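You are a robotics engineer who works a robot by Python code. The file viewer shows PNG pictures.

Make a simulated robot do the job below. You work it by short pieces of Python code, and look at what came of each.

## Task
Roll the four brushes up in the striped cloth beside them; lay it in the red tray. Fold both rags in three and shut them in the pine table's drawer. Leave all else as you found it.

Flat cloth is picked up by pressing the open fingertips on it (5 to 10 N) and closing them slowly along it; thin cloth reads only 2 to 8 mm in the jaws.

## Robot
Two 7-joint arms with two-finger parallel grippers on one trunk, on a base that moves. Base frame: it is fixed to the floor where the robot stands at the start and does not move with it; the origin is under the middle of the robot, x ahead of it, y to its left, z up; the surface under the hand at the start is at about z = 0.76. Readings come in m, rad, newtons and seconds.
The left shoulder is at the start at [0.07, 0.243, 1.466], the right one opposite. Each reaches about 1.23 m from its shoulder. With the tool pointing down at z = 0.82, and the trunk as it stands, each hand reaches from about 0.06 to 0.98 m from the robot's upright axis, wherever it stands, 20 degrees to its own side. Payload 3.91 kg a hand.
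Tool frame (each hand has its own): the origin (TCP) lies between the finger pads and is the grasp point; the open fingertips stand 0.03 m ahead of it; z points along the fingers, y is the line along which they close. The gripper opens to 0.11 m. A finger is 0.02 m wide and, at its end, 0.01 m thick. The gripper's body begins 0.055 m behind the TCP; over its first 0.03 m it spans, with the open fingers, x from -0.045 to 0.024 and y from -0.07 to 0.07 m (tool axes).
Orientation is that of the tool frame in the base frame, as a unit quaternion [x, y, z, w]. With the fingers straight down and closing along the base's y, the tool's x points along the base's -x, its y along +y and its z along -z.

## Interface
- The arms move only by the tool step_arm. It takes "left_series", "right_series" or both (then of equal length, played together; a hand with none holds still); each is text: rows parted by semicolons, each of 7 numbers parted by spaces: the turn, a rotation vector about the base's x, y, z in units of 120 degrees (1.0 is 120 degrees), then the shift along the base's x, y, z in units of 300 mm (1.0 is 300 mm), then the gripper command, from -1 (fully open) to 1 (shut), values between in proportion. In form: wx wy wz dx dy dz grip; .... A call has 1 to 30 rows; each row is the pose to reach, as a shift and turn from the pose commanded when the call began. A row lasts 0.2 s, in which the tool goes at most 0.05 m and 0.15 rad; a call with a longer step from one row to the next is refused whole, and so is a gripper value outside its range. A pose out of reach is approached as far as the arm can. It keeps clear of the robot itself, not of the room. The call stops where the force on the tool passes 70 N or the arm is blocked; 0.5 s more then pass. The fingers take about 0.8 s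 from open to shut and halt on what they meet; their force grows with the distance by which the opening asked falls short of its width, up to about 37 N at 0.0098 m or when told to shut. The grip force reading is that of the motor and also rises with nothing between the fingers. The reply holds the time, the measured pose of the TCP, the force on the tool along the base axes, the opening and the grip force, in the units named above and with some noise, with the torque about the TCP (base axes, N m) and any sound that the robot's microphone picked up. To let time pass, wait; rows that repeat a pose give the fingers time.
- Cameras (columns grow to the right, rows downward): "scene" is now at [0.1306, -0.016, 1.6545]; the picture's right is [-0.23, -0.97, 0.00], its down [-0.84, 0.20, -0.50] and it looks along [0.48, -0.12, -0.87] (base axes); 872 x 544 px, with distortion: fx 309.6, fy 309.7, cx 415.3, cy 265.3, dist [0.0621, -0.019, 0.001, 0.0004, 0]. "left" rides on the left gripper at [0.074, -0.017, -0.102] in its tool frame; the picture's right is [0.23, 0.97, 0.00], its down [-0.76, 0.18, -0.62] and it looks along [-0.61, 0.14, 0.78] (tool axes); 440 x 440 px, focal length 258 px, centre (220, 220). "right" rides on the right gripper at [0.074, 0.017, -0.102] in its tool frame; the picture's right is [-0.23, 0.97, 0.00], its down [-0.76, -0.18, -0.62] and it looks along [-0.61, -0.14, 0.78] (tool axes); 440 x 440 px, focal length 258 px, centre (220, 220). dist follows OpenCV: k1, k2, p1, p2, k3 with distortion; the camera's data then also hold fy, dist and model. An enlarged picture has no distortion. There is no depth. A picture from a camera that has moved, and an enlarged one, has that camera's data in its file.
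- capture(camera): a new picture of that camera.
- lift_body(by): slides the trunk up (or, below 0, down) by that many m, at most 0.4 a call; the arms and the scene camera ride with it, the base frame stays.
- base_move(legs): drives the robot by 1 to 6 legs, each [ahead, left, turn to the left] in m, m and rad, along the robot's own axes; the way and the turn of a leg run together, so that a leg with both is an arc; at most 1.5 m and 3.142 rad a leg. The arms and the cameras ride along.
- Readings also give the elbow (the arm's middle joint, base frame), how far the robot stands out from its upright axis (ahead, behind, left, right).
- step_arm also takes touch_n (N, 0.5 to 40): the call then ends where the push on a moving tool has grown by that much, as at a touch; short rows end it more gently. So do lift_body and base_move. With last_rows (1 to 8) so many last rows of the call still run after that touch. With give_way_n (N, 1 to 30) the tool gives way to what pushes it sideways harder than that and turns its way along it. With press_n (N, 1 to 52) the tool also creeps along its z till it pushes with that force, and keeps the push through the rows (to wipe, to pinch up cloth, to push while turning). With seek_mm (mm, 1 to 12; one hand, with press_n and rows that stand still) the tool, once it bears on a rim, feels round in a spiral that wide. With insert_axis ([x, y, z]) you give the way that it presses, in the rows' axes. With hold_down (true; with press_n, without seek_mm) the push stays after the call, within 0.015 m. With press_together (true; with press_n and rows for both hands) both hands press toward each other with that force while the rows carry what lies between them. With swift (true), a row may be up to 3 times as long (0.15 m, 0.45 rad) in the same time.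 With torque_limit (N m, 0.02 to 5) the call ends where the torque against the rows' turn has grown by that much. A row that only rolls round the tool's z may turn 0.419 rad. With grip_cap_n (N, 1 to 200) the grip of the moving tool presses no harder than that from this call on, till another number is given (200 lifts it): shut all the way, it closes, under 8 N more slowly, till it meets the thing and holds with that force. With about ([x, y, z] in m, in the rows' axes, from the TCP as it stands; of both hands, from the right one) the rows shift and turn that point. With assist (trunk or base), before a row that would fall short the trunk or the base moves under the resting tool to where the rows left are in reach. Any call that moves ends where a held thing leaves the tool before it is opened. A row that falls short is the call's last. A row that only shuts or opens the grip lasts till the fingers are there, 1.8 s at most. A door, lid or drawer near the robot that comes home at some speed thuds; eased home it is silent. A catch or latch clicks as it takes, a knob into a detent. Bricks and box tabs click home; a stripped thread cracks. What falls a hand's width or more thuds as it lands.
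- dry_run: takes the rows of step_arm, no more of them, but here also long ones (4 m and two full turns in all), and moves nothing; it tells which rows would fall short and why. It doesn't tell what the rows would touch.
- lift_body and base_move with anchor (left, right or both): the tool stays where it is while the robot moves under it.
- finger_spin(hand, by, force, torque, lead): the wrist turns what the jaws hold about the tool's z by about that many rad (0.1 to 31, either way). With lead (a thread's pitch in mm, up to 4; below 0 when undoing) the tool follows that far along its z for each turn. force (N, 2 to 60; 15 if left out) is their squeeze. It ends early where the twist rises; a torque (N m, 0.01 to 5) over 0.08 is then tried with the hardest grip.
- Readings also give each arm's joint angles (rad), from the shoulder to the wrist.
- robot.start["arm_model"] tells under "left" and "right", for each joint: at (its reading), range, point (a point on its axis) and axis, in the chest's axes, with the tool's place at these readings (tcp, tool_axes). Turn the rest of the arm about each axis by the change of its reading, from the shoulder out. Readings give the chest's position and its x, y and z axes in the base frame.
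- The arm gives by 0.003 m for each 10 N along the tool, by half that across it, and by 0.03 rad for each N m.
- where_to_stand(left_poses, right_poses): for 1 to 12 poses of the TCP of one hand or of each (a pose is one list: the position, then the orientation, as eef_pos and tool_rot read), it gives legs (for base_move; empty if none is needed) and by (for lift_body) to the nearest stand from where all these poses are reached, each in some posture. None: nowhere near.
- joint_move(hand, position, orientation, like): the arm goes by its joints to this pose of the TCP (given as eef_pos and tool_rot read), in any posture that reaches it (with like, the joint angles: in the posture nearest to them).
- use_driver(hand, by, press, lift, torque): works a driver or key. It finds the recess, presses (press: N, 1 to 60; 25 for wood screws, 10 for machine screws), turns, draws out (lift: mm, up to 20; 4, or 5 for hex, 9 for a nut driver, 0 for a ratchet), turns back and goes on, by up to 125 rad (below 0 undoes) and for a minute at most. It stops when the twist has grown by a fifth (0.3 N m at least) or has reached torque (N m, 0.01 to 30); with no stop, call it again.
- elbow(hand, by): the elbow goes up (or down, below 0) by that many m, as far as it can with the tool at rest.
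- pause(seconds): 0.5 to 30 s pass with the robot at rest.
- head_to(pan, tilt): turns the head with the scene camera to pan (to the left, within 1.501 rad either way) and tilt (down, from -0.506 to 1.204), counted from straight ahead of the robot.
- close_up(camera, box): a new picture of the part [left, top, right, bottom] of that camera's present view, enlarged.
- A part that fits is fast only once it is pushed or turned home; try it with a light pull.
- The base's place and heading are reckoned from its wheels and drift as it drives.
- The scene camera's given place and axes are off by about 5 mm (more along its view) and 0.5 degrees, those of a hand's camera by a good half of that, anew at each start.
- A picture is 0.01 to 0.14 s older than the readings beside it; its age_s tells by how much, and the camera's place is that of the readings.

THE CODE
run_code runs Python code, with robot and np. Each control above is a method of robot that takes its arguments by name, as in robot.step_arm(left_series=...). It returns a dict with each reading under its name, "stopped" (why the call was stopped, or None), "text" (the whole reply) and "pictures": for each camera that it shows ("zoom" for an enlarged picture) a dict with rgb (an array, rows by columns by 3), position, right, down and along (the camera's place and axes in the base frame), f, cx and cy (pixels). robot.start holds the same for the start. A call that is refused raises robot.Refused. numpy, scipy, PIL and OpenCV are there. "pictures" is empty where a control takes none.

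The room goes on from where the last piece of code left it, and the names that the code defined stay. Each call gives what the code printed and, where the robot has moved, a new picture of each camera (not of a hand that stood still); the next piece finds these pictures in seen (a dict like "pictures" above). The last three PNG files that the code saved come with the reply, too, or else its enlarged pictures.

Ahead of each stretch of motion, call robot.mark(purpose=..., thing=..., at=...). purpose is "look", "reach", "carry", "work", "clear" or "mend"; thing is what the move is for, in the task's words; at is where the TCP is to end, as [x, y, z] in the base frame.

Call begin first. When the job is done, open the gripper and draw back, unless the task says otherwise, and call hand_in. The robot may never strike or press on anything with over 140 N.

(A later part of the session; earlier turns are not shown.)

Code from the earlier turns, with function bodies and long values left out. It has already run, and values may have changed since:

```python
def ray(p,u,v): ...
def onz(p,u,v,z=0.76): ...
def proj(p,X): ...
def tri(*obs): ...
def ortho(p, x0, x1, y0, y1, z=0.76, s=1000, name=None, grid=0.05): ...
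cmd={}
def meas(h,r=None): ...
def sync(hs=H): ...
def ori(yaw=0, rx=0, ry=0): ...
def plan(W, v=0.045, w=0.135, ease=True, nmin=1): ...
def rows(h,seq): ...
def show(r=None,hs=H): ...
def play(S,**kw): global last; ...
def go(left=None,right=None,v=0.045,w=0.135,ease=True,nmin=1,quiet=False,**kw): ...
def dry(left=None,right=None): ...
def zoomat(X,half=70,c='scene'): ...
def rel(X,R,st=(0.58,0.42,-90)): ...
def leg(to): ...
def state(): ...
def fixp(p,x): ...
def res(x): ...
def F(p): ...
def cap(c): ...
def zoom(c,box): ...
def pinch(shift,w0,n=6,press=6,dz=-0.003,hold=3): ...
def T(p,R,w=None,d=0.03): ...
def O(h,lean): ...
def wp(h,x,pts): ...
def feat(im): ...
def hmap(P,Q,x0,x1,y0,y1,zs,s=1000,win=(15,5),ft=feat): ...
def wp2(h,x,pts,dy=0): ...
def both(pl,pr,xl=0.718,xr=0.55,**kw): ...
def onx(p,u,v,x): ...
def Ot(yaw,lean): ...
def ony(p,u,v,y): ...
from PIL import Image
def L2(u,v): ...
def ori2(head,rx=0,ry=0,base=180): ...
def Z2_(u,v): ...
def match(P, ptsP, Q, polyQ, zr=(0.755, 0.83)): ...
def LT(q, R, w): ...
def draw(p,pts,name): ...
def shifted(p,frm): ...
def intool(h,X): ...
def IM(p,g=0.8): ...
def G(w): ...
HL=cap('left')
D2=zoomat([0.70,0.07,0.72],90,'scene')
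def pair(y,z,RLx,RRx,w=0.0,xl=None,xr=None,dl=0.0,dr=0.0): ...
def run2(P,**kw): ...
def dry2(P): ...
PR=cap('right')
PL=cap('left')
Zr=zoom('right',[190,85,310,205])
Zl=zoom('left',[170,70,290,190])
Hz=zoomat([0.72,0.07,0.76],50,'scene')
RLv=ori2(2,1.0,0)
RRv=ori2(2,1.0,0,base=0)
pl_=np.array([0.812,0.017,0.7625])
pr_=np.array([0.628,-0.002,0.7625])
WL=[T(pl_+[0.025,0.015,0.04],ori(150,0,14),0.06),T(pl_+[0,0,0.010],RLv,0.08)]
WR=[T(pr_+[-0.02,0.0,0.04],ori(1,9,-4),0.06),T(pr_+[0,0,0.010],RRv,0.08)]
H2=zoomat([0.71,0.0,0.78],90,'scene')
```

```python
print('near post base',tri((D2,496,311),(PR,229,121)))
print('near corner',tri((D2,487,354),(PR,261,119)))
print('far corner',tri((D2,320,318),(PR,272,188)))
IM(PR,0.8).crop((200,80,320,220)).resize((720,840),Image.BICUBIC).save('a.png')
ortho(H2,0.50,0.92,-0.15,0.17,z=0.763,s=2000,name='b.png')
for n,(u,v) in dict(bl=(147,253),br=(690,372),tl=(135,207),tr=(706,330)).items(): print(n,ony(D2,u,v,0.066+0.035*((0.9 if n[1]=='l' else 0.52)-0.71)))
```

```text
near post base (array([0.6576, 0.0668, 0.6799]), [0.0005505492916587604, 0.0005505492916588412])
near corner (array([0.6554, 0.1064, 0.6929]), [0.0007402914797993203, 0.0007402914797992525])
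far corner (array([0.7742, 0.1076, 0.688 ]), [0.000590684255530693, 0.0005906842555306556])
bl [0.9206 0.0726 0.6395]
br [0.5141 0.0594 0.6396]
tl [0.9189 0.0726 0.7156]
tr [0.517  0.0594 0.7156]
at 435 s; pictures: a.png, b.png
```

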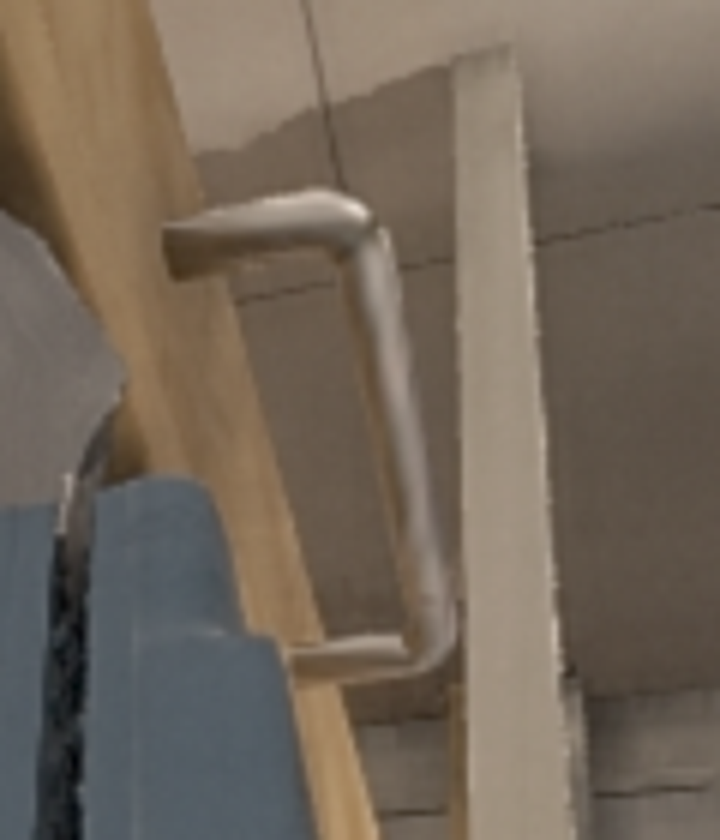

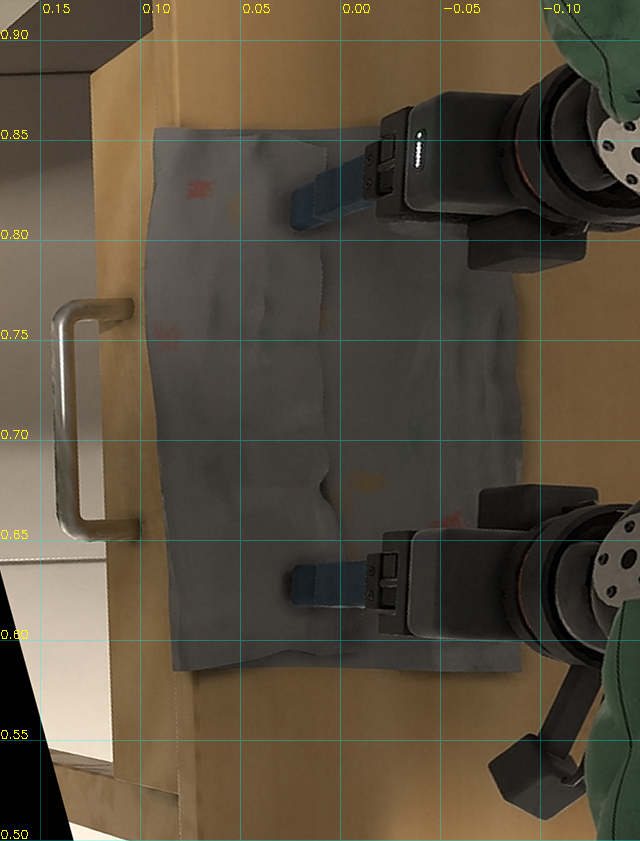

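```python
print('rod foot',tri((HL,126,181),(PL,132,170)))
def plane(p,a,b):
    o,d1=ray(p,*a); _,d2=ray(p,*b); n=np.cross(d1,d2); return o,n/np.linalg.norm(n)
def line(A,B,zs=(0.5,0.64,0.73,0.9)):
    for z in zs:
        M=np.array([A[1][:2],B[1][:2]]); r=np.array([A[1]@A[0]-A[1][2]*z,B[1]@B[0]-B[1][2]*z]); print(z,np.linalg.solve(M,r).round(3))
line(plane(HL,(126,181),(178,252)),plane(PL,(132,170),(184,235)))
line(plane(HL,(126,181),(185,219)),plane(PL,(132,170),(188,204)))
Image.fromarray(np.hstack([np.array(IM(HL,0.6)),np.array(IM(PL,0.6))])).resize((1760,880),Image.BICUBIC).save('a.png')
Rh=ori2(2,-55,0,base=0); bar=np.array([0.715,0.107,0.687]); u_=np.array([-0.035,1,0])
def HB(s,lean,w): R=ori2(2,-lean,0,base=0); return T(bar+s*u_+0.014*R.apply([0,0,1]),R,w)
dry(right=[T([0.63,0.0,0.81],RRv,0.06),T([0.70,0.16,0.80],ori2(2,-40,0,base=0),0.04),HB(0,55,0.04),HB(0.1,50,0),HB(0.2,25,0),HB(0.28,15,0)])
```

```text
rod foot (array([0.7096, 0.3713, 0.2416]), [0.0013640586456640249, 0.0013640586456639399])
0.5 [0.733 0.386]
0.64 [0.742 0.403]
0.73 [0.749 0.413]
0.9 [0.76  0.434]
0.5 [0.655 0.411]
0.64 [0.623 0.434]
0.73 [0.603 0.449]
0.9 [0.565 0.478]
23 rows: every row is in reach
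at 435 s; pictures: scene, a.png
```

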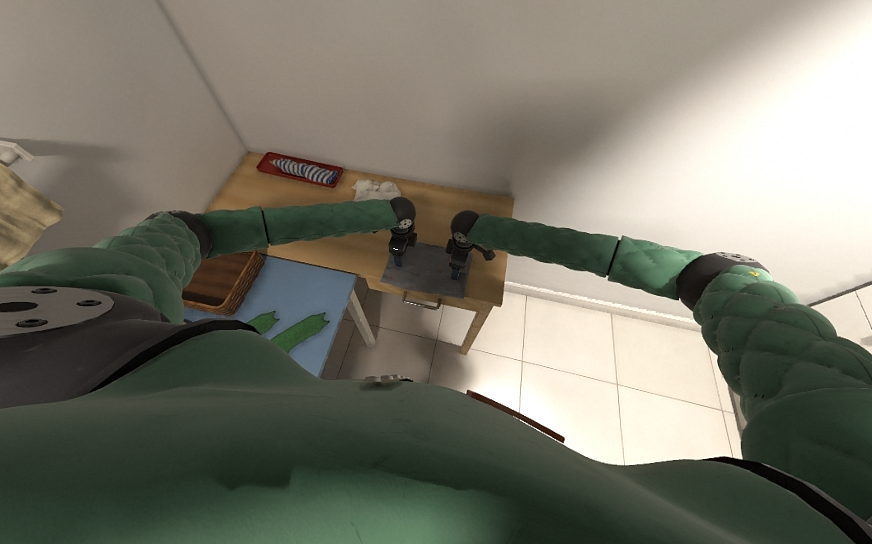

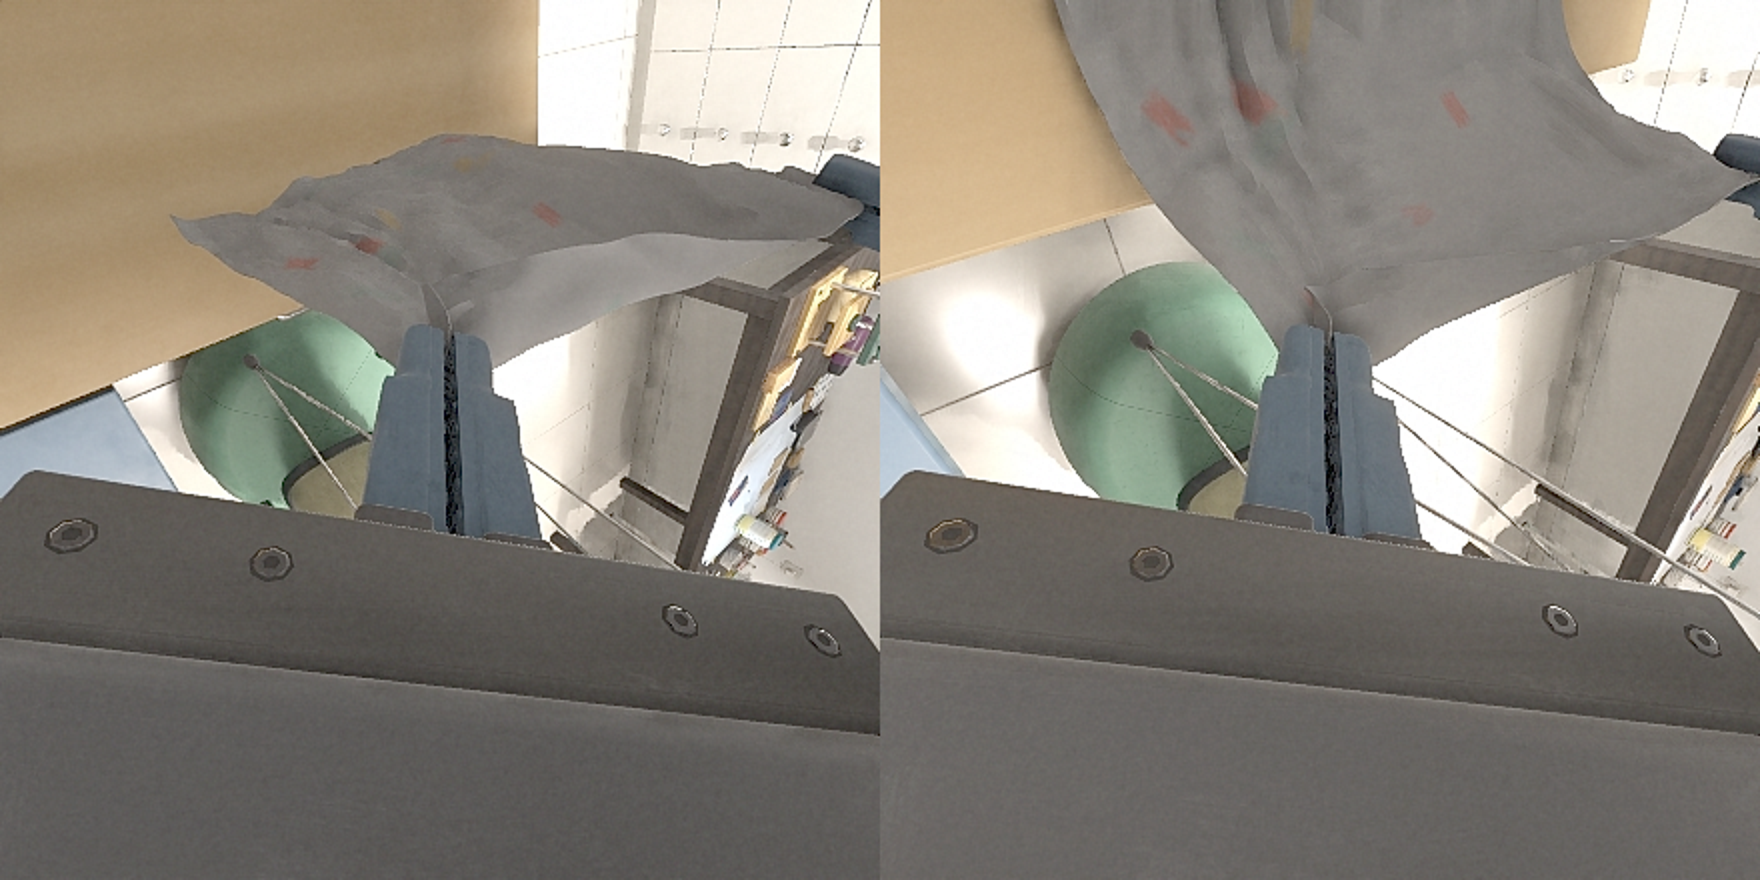

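```python
robot.mark(purpose='reach',thing="handle of the pine table's drawer",at=list(HB(0,55,0.04)[0]))
Rh=ori2(2,-55,0,base=0); zt=Rh.apply([0,0,1])
WR=[T([0.63,-0.015,0.79],ori2(0,-3,0,base=0),0.075),T([0.68,0.14,0.80],ori2(2,-35,0,base=0),0.05),T(bar-0.045*zt,Rh,0.04)]
WL=[T([0.815,-0.02,0.79],ori2(-2,-2,0),0.075),T([0.85,0.03,0.83],ori2(2,-20,0),0.06),T([0.86,0.06,0.84],ori2(2,-30,0),0.05)]
dry(left=WL,right=WR)
go(left=WL,right=WR,v=0.04); state()
PR2=cap('right'); IM(PR2,0.7).resize((880,880),Image.BICUBIC).save('a.png')
print(proj(PR2,[[0.657,0.106,0.687],[0.773,0.109,0.687],[0.715,0.107,0.687]])*2)
```

```text
10 rows: every row is in reach
t 438.2 stopped: None
  left [0.8605 0.0755 0.8641] z [ 0.014 -0.497 -0.868] y [ 0.029 -0.867  0.497] F [-0.2, 0.1, 0.1] w 0.0515 gf 0.1
  right [0.7131 0.1687 0.7281] z [ 0.035 -0.816 -0.577] y [-0.02   0.576 -0.817] F [-0.2, 0.1, 0.0] w 0.0405 gf 0.1
  robot x, y, heading [0.5973, 0.6091, -1.553]
  left_elbow [1.277, 0.403, 1.177]
  right_elbow [0.266, 0.205, 1.048]
  stands out [0.59, 0.27, 0.77, 0.42]
  trunk travel left (down, up) [-0.91, 0.03]
[[387.6445 111.9983]
 [464.82   423.602 ]
 [432.9316 297.6707]]
at 438 s; pictures: scene, right, left, a.png
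```

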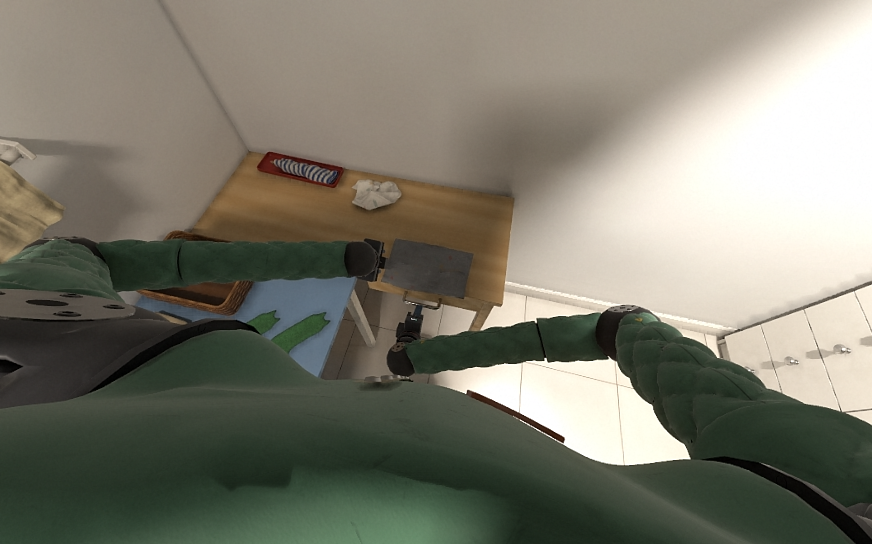

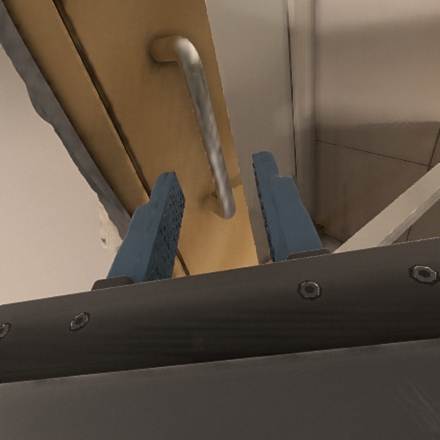

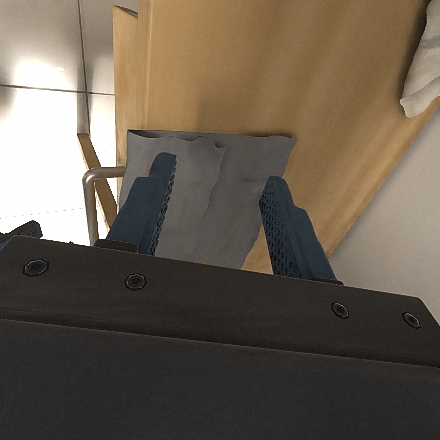

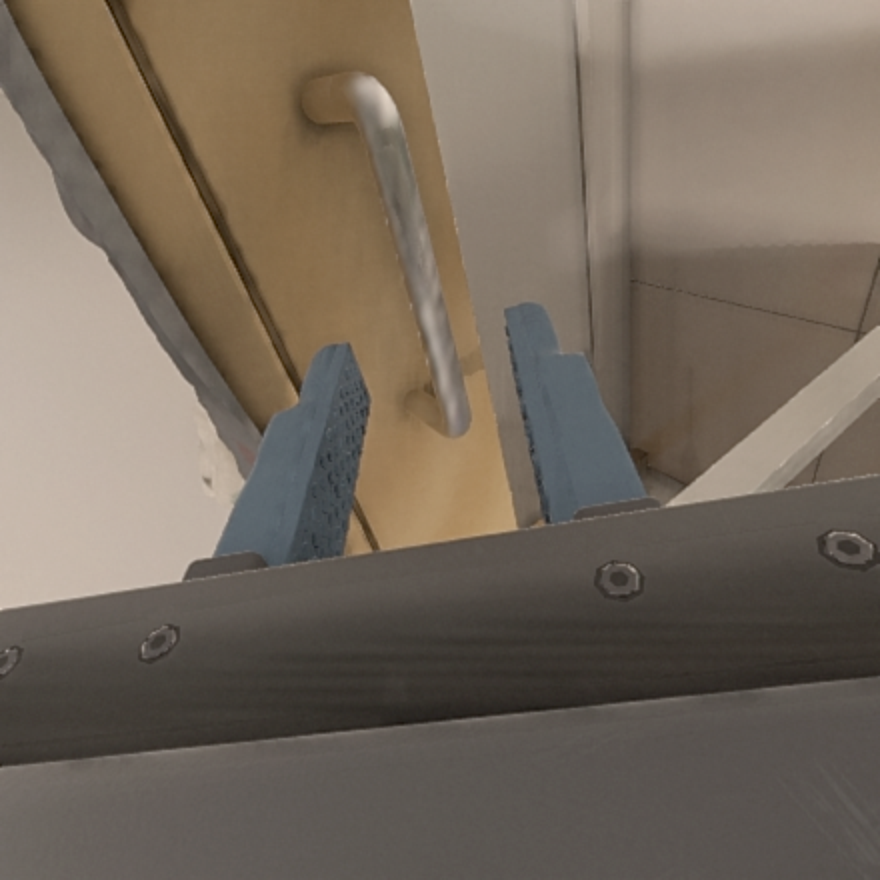

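```python
bar=np.array([0.715,0.106,0.6885])
def HB(s,lean,w): R=ori2(2,-lean,0,base=0); return T(bar+s*u_+0.018*R.apply([0,0,1]),R,w)
go(right=[HB(0,55,0.036)],v=0.02,quiet=True)
go(right=[HB(0,55,0.0)],nmin=1)
robot.mark(purpose='work',thing="pine table's drawer: pull it open",at=list(HB(0.25,20,0)[0]))
go(right=[HB(0.03,55,0.0)],v=0.01,touch_n=35); state()
```

```text
t 440.6 stopped: None
  right [0.7149 0.1144 0.6942] z [ 0.033 -0.819 -0.572] y [-0.021  0.572 -0.82 ] F [0.9, -2.9, 4.0] w 0.0118 gf 36.7
t 442.2 stopped: None
  right [0.714  0.1399 0.6942] z [ 0.032 -0.82  -0.571] y [-0.022  0.571 -0.821] F [1.4, -13.1, 4.7] w 0.0118 gf 37.0
  robot x, y, heading [0.5973, 0.6091, -1.553]
  left_elbow [1.277, 0.403, 1.178]
  right_elbow [0.277, 0.205, 1.046]
  stands out [0.59, 0.27, 0.77, 0.41]
  trunk travel left (down, up) [-0.91, 0.03]
at 442 s; pictures: scene, right
```

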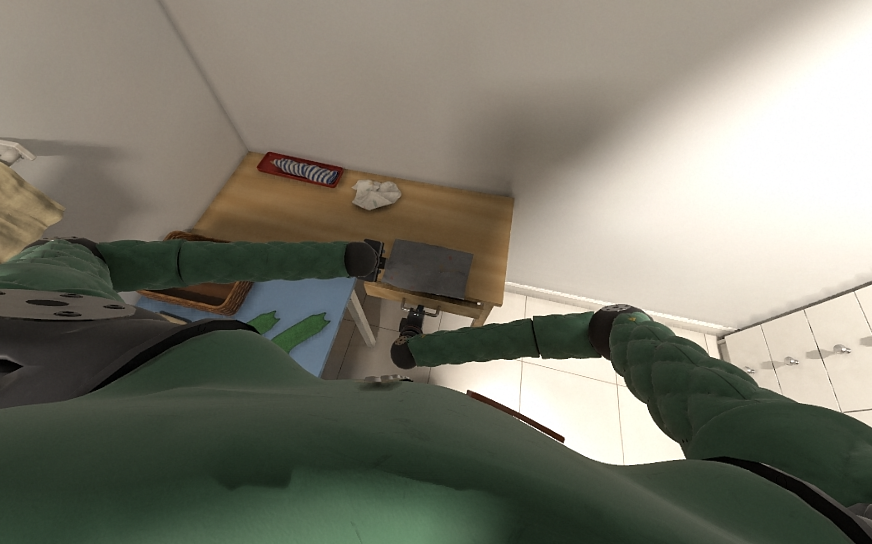

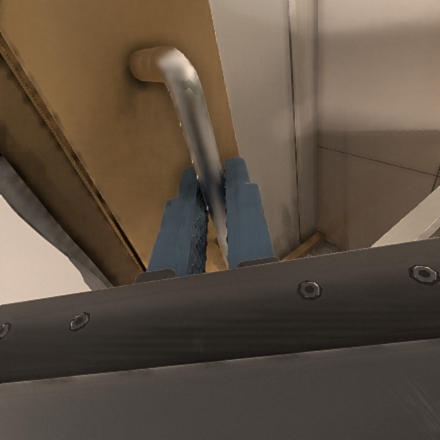

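```python
bar=np.array([0.715,0.106,0.690])
go(right=[HB(0.07,50,0.0),HB(0.19,27,0.0)],v=0.025)
go(right=[HB(0.25,20,0.0)],v=0.02,touch_n=20); state()
D3=zoomat([0.71,0.19,0.68],110,'scene'); IM(D3,0.7).save('a.png')
```

```text
t 444.0 stopped: None
  right [0.7083 0.2965 0.6996] z [ 0.017 -0.464 -0.886] y [-0.037  0.885 -0.464] F [-0.1, -13.4, 3.6] w 0.0118 gf 37.0
t 446.8 stopped: None
  right [0.7062 0.3559 0.7008] z [ 0.01  -0.354 -0.935] y [-0.035  0.934 -0.354] F [-2.5, -10.5, 5.0] w 0.0118 gf 36.8
  robot x, y, heading [0.5973, 0.6091, -1.553]
  left_elbow [1.277, 0.403, 1.177]
  right_elbow [0.247, 0.266, 1.01]
  stands out [0.59, 0.27, 0.77, 0.44]
  trunk travel left (down, up) [-0.91, 0.03]
at 447 s; pictures: scene, right, a.png
```

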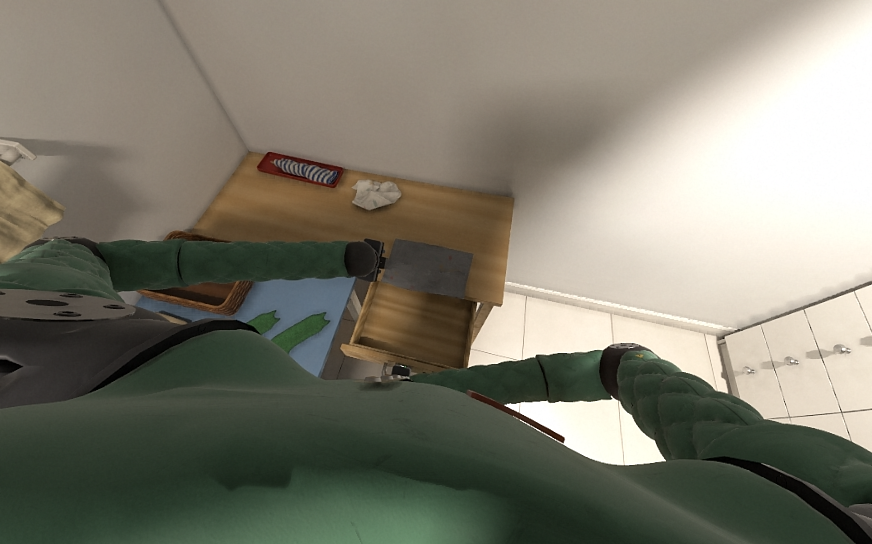

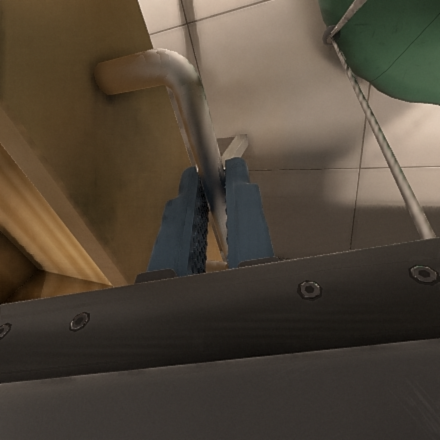

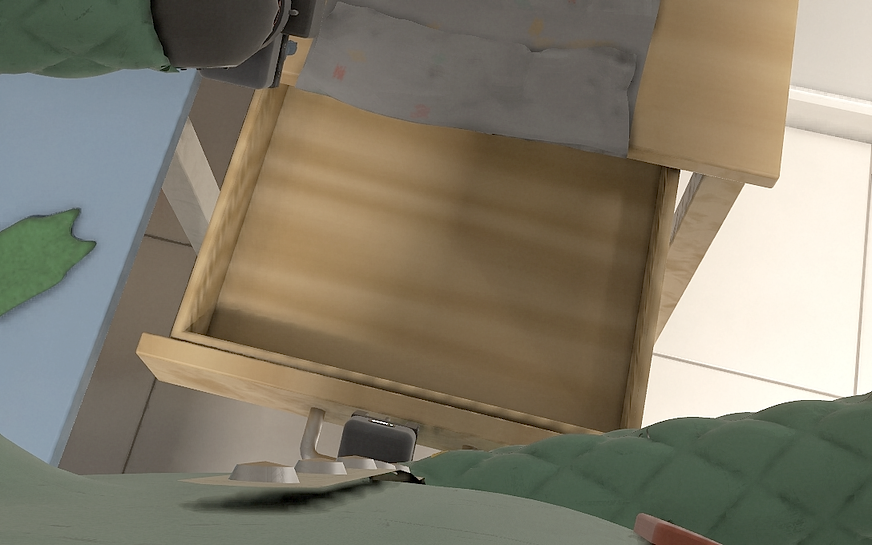

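```python
for z in (0.70,0.715,0.73):
    print(z,[onz(D3,u,v,z).round(3)[:2] for u,v in [(185,333),(272,88),(630,428),(668,168),(140,335),(137,352)]])
for z in (0.645,0.655,0.665):
    print(z,[onz(D3,u,v,z).round(3)[:2] for u,v in [(207,335),(289,88),(622,425),(660,168)]])
robot.mark(purpose='clear',thing="handle of the pine table's drawer",at=[0.66,0.25,0.85])
R20=ori2(2,-20,0,base=0); z20=R20.apply([0,0,1]); pb=cmd['right'][0].copy()
go(right=[(pb,R20,0.028)],nmin=2,quiet=True)
RsR=ori2(2,-45,0,base=0); RsL=ori2(2,-45,0)
WR=[(pb-0.05*z20+[0,-0.005,0.01],R20,0.03),T([0.68,0.33,0.79],ori2(2,-22,0,base=0),0.035),T([0.625,0.135,0.785],RsR,0.04)]
WL=[(None,None,None),T([0.84,0.10,0.83],ori2(2,-36,0),0.045),T([0.815,0.142,0.785],RsL,0.04)]
dry(left=WL,right=WR)
robot.mark(purpose='reach',thing='grey rag: its overhanging fold',at=[0.72,0.10,0.78])
go(left=WL,right=WR,v=0.04); state()
PR2=cap('right'); PL2=cap('left')
Image.fromarray(np.hstack([np.array(IM(PR2,0.6)),np.array(IM(PL2,0.6))])).resize((1760,880),Image.BICUBIC).save('a.png')
```

```text
0.7 [array([0.886, 0.292]), array([0.891, 0.071]), array([0.537, 0.271]), array([0.546, 0.054]), array([0.92 , 0.302]), array([0.917, 0.315])]
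0.715 [array([0.882, 0.295]), array([0.886, 0.077]), array([0.538, 0.274]), array([0.547, 0.061]), array([0.915, 0.305]), array([0.912, 0.318])]
0.73 [array([0.878, 0.298]), array([0.882, 0.084]), array([0.54 , 0.278]), array([0.549, 0.068]), array([0.911, 0.308]), array([0.908, 0.321])]
0.645 [array([0.883, 0.276]), array([0.891, 0.042]), array([0.538, 0.257]), array([0.548, 0.031])]
0.655 [array([0.88 , 0.279]), array([0.888, 0.046]), array([0.539, 0.26 ]), array([0.549, 0.035])]
0.665 [array([0.878, 0.281]), array([0.885, 0.051]), array([0.54 , 0.262]), array([0.55, 0.04])]
9 rows: every row is in reach
t 450.5 stopped: None
  left [0.8153 0.163  0.8049] z [ 0.021 -0.701 -0.713] y [ 0.024 -0.712  0.702] F [-0.1, 0.2, -0.2] w 0.0413 gf 0.1
  right [0.6247 0.1562 0.8039] z [ 0.028 -0.706 -0.708] y [-0.021  0.708 -0.706] F [0.2, -0.5, -0.4] w 0.0408 gf 0.1
  robot x, y, heading [0.5973, 0.6091, -1.553]
  left_elbow [1.25, 0.463, 1.118]
  right_elbow [0.158, 0.185, 1.106]
  stands out [0.52, 0.27, 0.74, 0.53]
  trunk travel left (down, up) [-0.91, 0.03]
at 450 s; pictures: scene, right, left, a.png
```

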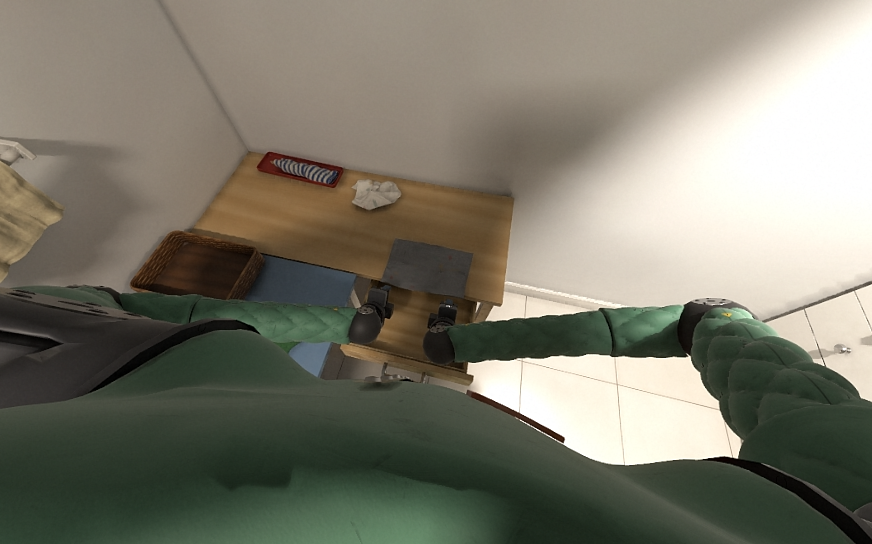

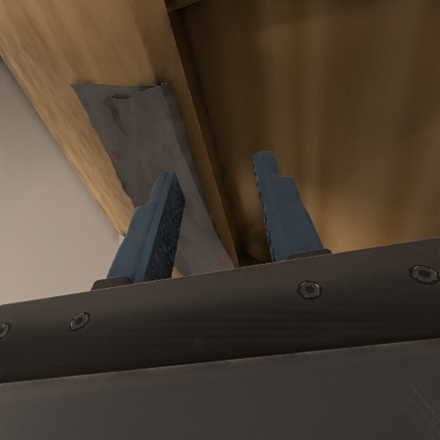

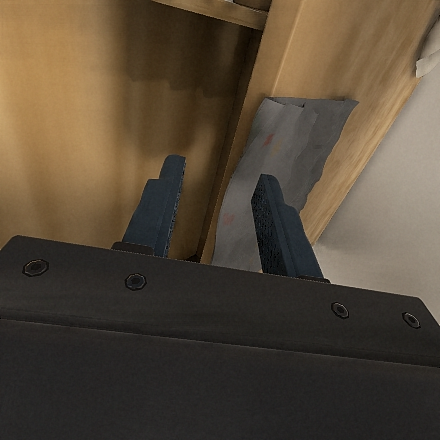

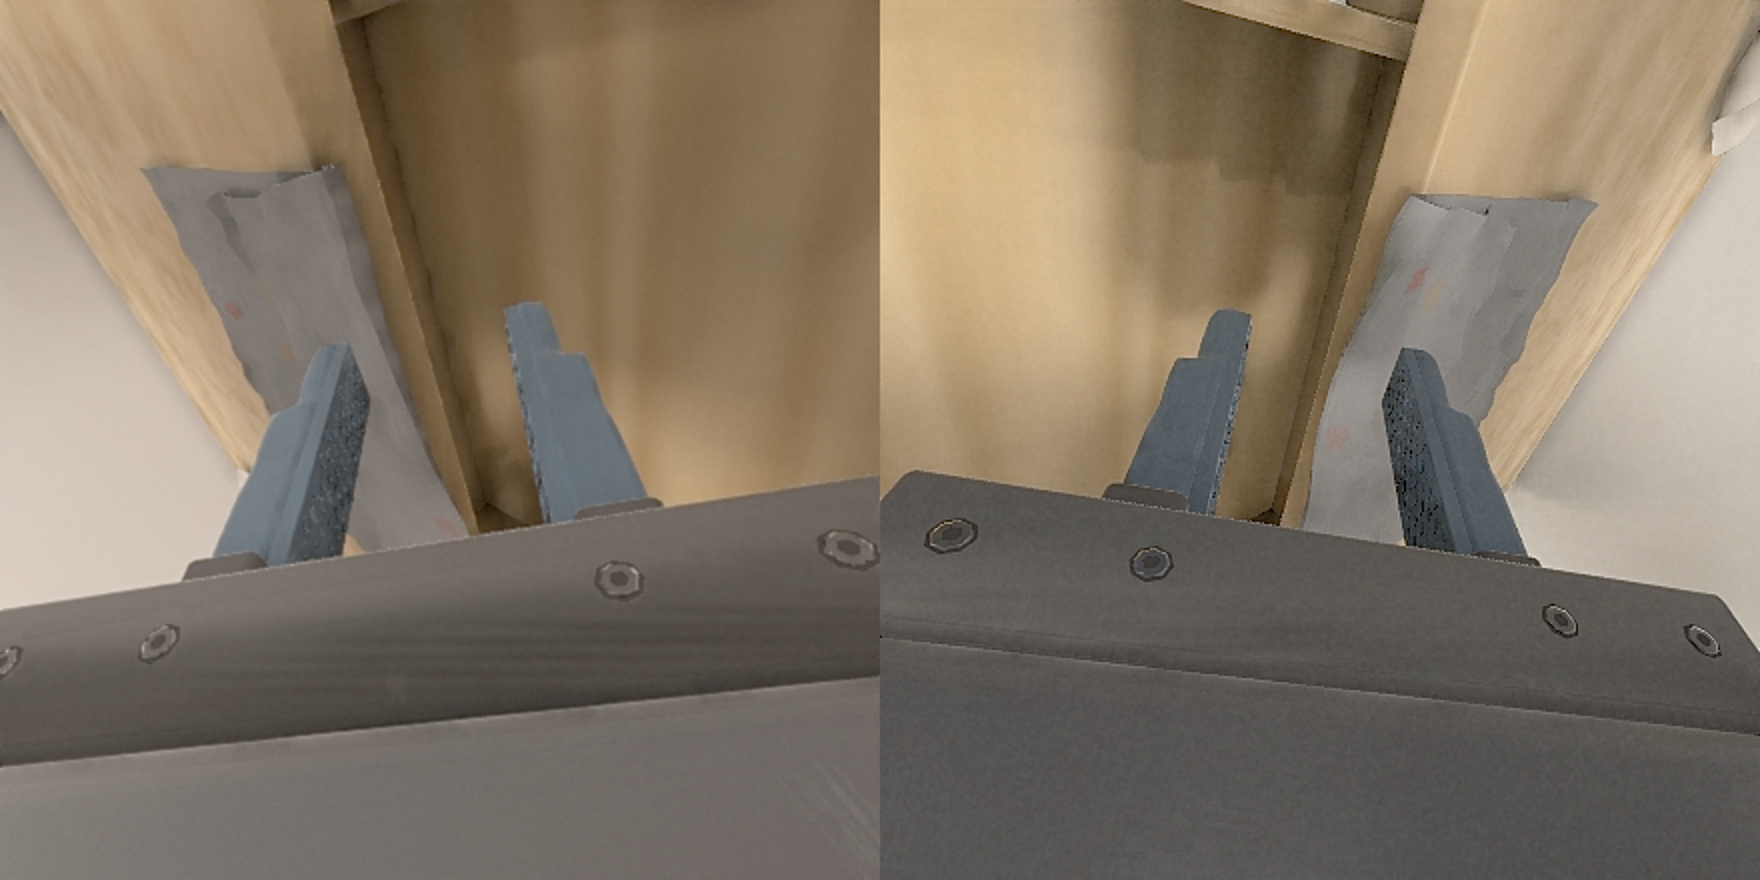

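```python
Hs=zoomat([0.72,0.05,0.76],60,'scene'); IM(Hs,0.7).save('a.png')
Zr=zoom('right',[110,50,250,190]); Zl=zoom('left',[200,70,340,210])
Image.fromarray(np.hstack([np.array(IM(Zr,0.6)),np.array(IM(Zl,0.6))])).resize((1760,880),Image.BICUBIC).save('b.png')
print('R fold end',tri((H2,600,439),(PR2,343/2,167/2)),'L fold end',tri((H2,196,355),(PL2,532/2,196/2)))
print('R far corner',tri((H2,646,222),(PR2,141/2,170/2)))
print('table top edge L',onz(PL2,(1463-880)/2,100/2),onz(PL2,(1432-880)/2,185/2),'R',onz(PR2,283/2,50/2))
print('table bottom edge L',[onz(PL2,(1400-880)/2,90/2,z) for z in (0.73,0.735)])
# drawer floor: line where the +x wall meets the floor, seen by the left camera and the scene camera
A=plane(D3,(207,335),(289,88)); B=plane(PL2,((1190-880)/2,2/2),((1400-880)/2,60/2))
dv=np.cross(A[1],B[1]); dv/=np.linalg.norm(dv); print(dv)
for y in (0.1,0.2):
    M=np.array([A[1][[0,2]],B[1][[0,2]]]); r=np.array([A[1]@A[0]-A[1][1]*y,B[1]@B[0]-B[1][1]*y]); print(y,np.linalg.solve(M,r))
print('floor back corner',tri((PR2,484/2,505/2),(PL2,(1380-880)/2,58/2)),tri((PR2,362/2,22/2),(PL2,(1274-880)/2,510/2)))
```

```text
R fold end (array([0.5822, 0.0796, 0.7583]), [0.0010069930328442539, 0.0010069930328441296]) L fold end (array([0.8559, 0.0926, 0.7619]), [0.00014707221333644767, 0.0001470722133364986])
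R far corner (array([ 0.5819, -0.085 ,  0.7697]), [0.0018941817350699528, 0.0018941817350701])
table top edge L [0.8846 0.0796 0.76  ] [0.8593 0.08   0.76  ] R [0.5486 0.0688 0.76  ]
table bottom edge L [array([0.8815, 0.073 , 0.73  ]), array([0.8817, 0.0796, 0.735 ])]
[-0.034   0.9994  0.0077]
0.1 [0.8871 0.6514]
0.2 [0.8837 0.6522]
floor back corner (array([ 0.8892, -0.0021,  0.6598]), [0.003912966827815151, 0.00391296682781505]) (array([ 0.5466, -0.021 ,  0.6556]), [0.0006017580362602745, 0.000601758036260209])
at 450 s; pictures: a.png, b.png
```

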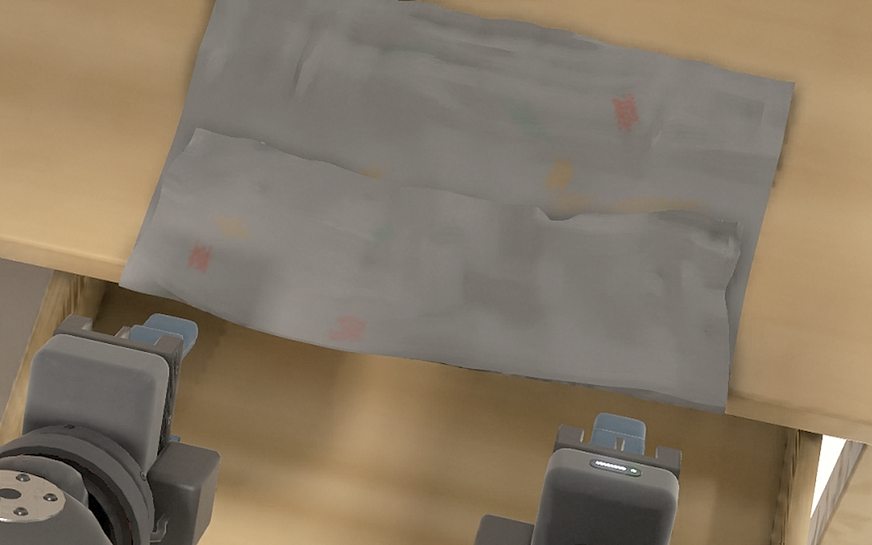

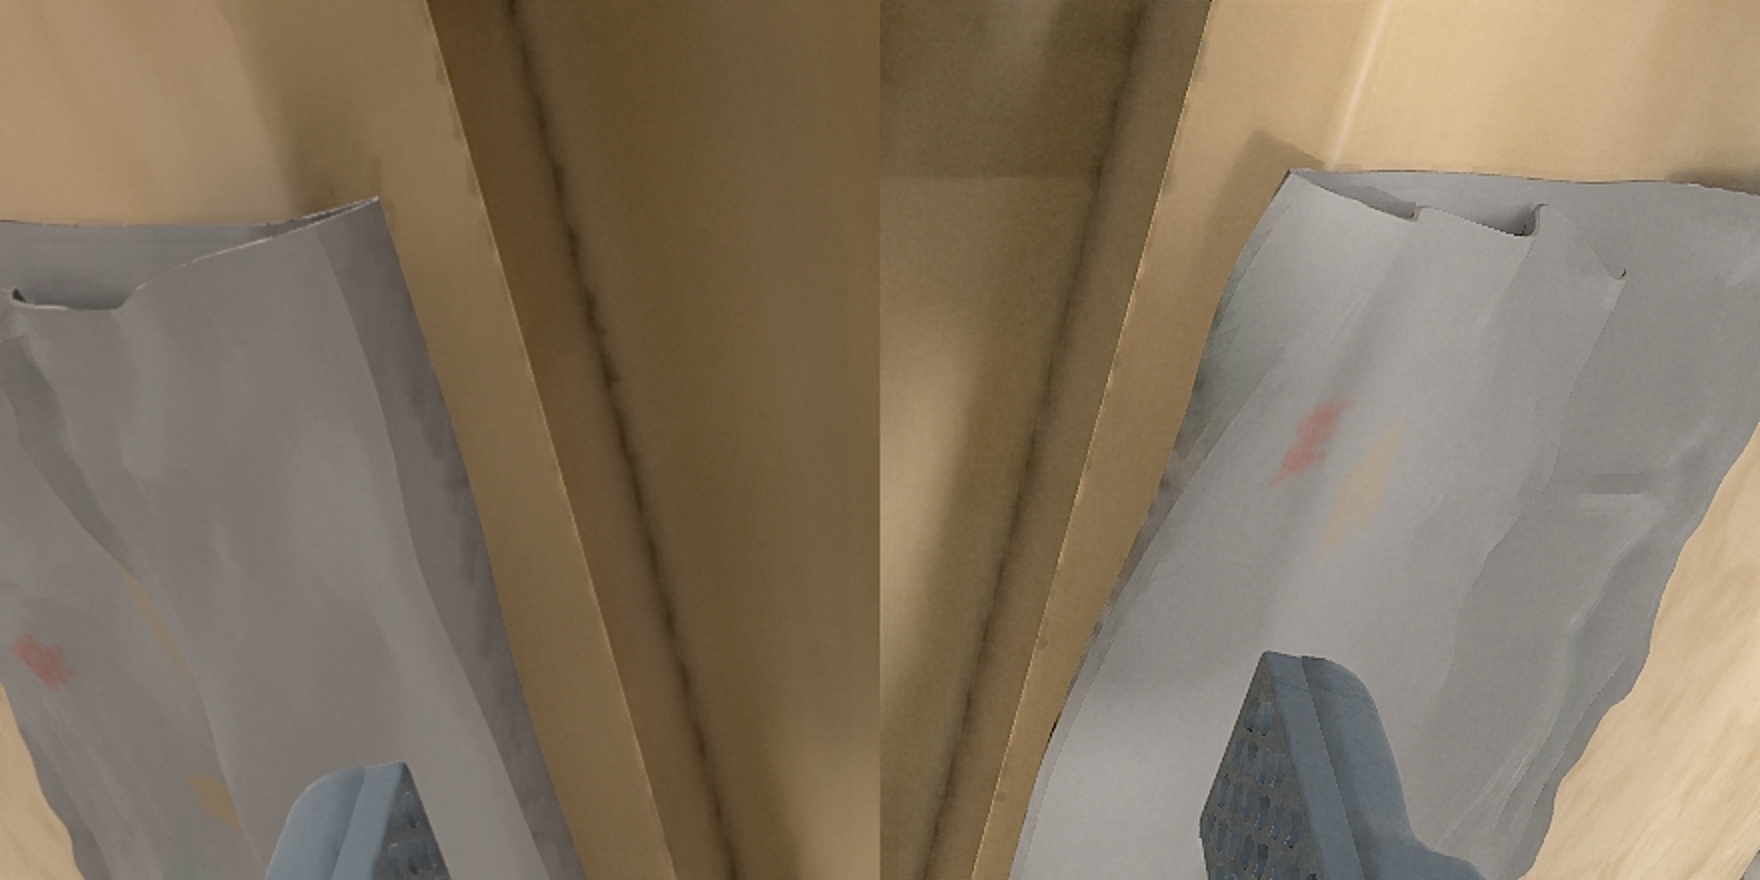

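```python
def edge(x): return 0.0715+0.035*(x-0.625)
xl,xr=0.811,0.625
def scoop(xl,xr,w=0.034):
    go(left=[LT([xl,edge(xl)+0.022,0.748],RsL,w),LT([xl,edge(xl)+0.004,0.746],RsL,w),LT([xl,edge(xl)+0.003,0.759],RsL,w)],
       right=[LT([xr,edge(xr)+0.022,0.748],RsR,w),LT([xr,edge(xr)+0.004,0.746],RsR,w),LT([xr,edge(xr)+0.003,0.759],RsR,w)],v=0.012,touch_n=5)
scoop(xl,xr)
Zr=zoom('right',[130,50,290,210]); Zl=zoom('left',[150,50,310,210])
Image.fromarray(np.hstack([np.array(IM(Zr,0.6)),np.array(IM(Zl,0.6))])).resize((1760,880),Image.BICUBIC).save('b.png')
```

```text
t 454.8 stopped: None
  left [0.8118 0.0907 0.7909] z [ 0.021 -0.706 -0.708] y [ 0.024 -0.708  0.706] F [-0.4, 0.1, -0.4] w 0.0352 gf 0.0
  right [0.6246 0.0837 0.79  ] z [ 0.026 -0.704 -0.709] y [-0.022  0.709 -0.705] F [0.1, 0.0, -0.1] w 0.0338 gf 0.1
at 455 s; pictures: scene, right, left, b.png
```

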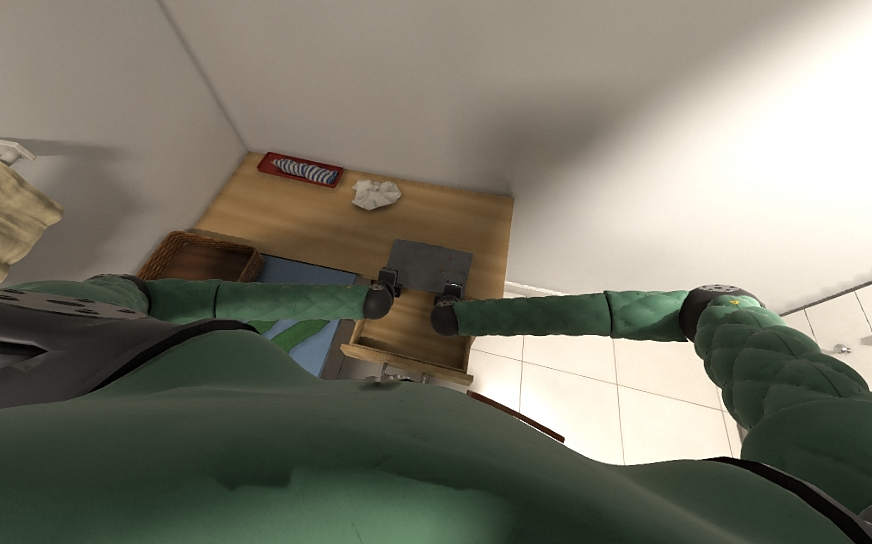

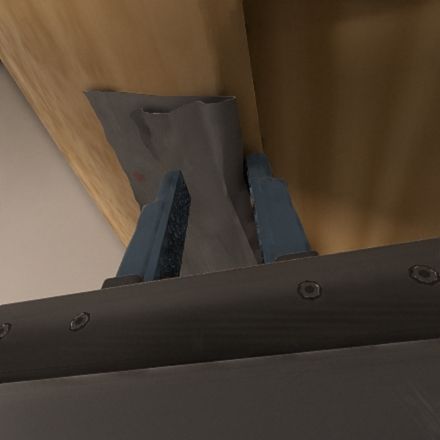

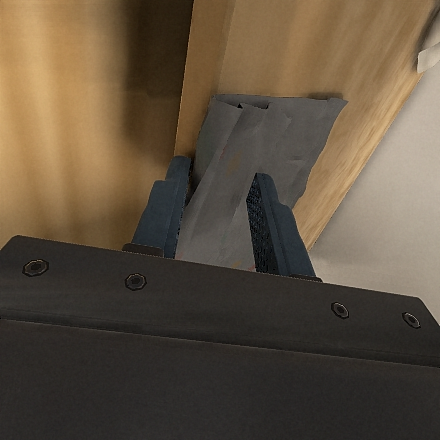

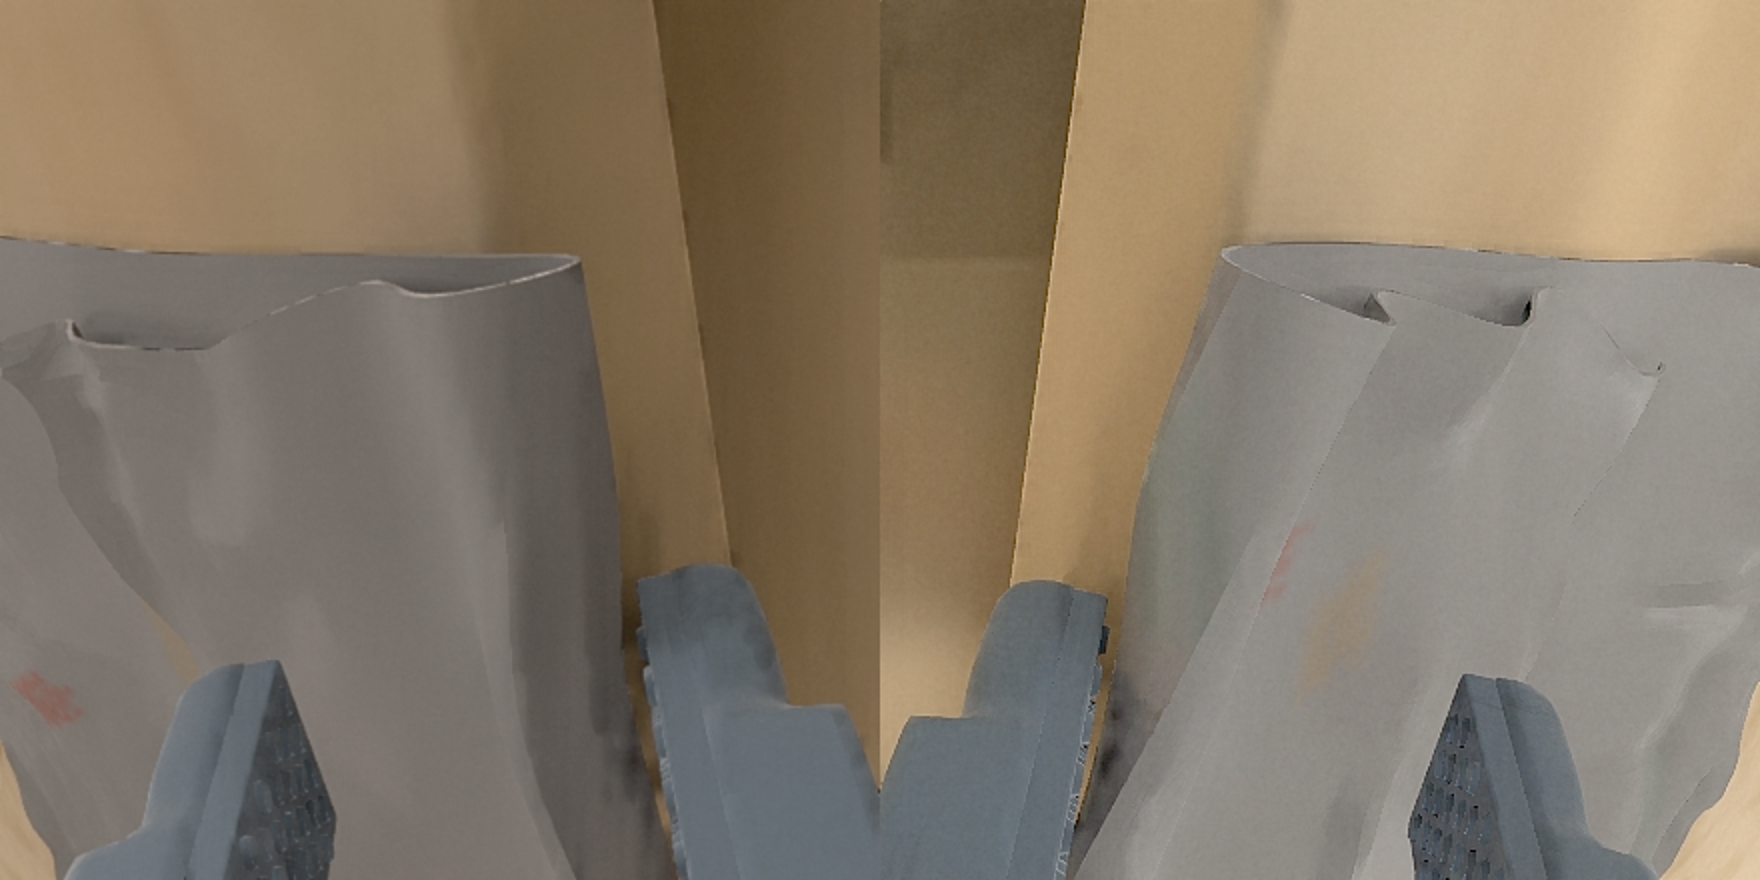

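```python
go(left=[T([xl,edge(xl)-0.005,0.767],RsL,0.0)],right=[T([xr,edge(xr)-0.005,0.767],RsR,0.0)],nmin=5); state()
Zr=zoom('right',[130,50,290,210]); Zl=zoom('left',[150,50,310,210])
Image.fromarray(np.hstack([np.array(IM(Zr,0.6)),np.array(IM(Zl,0.6))])).resize((1760,880),Image.BICUBIC).save('b.png')
```

```text
t 456.6 stopped: None
  left [0.8113 0.0944 0.788 ] z [ 0.021 -0.706 -0.708] y [ 0.026 -0.708  0.706] F [-0.3, -0.8, 3.6] w 0.0022 gf 37.4
  right [0.625  0.087  0.7881] z [ 0.024 -0.71  -0.704] y [-0.022  0.703 -0.711] F [-0.8, -1.5, 6.4] w 0.0022 gf 37.0
  robot x, y, heading [0.5973, 0.6091, -1.553]
  left_elbow [1.23, 0.43, 1.106]
  right_elbow [0.162, 0.169, 1.121]
  stands out [0.56, 0.27, 0.72, 0.53]
  trunk travel left (down, up) [-0.91, 0.03]
at 457 s; pictures: scene, right, left, b.png
```

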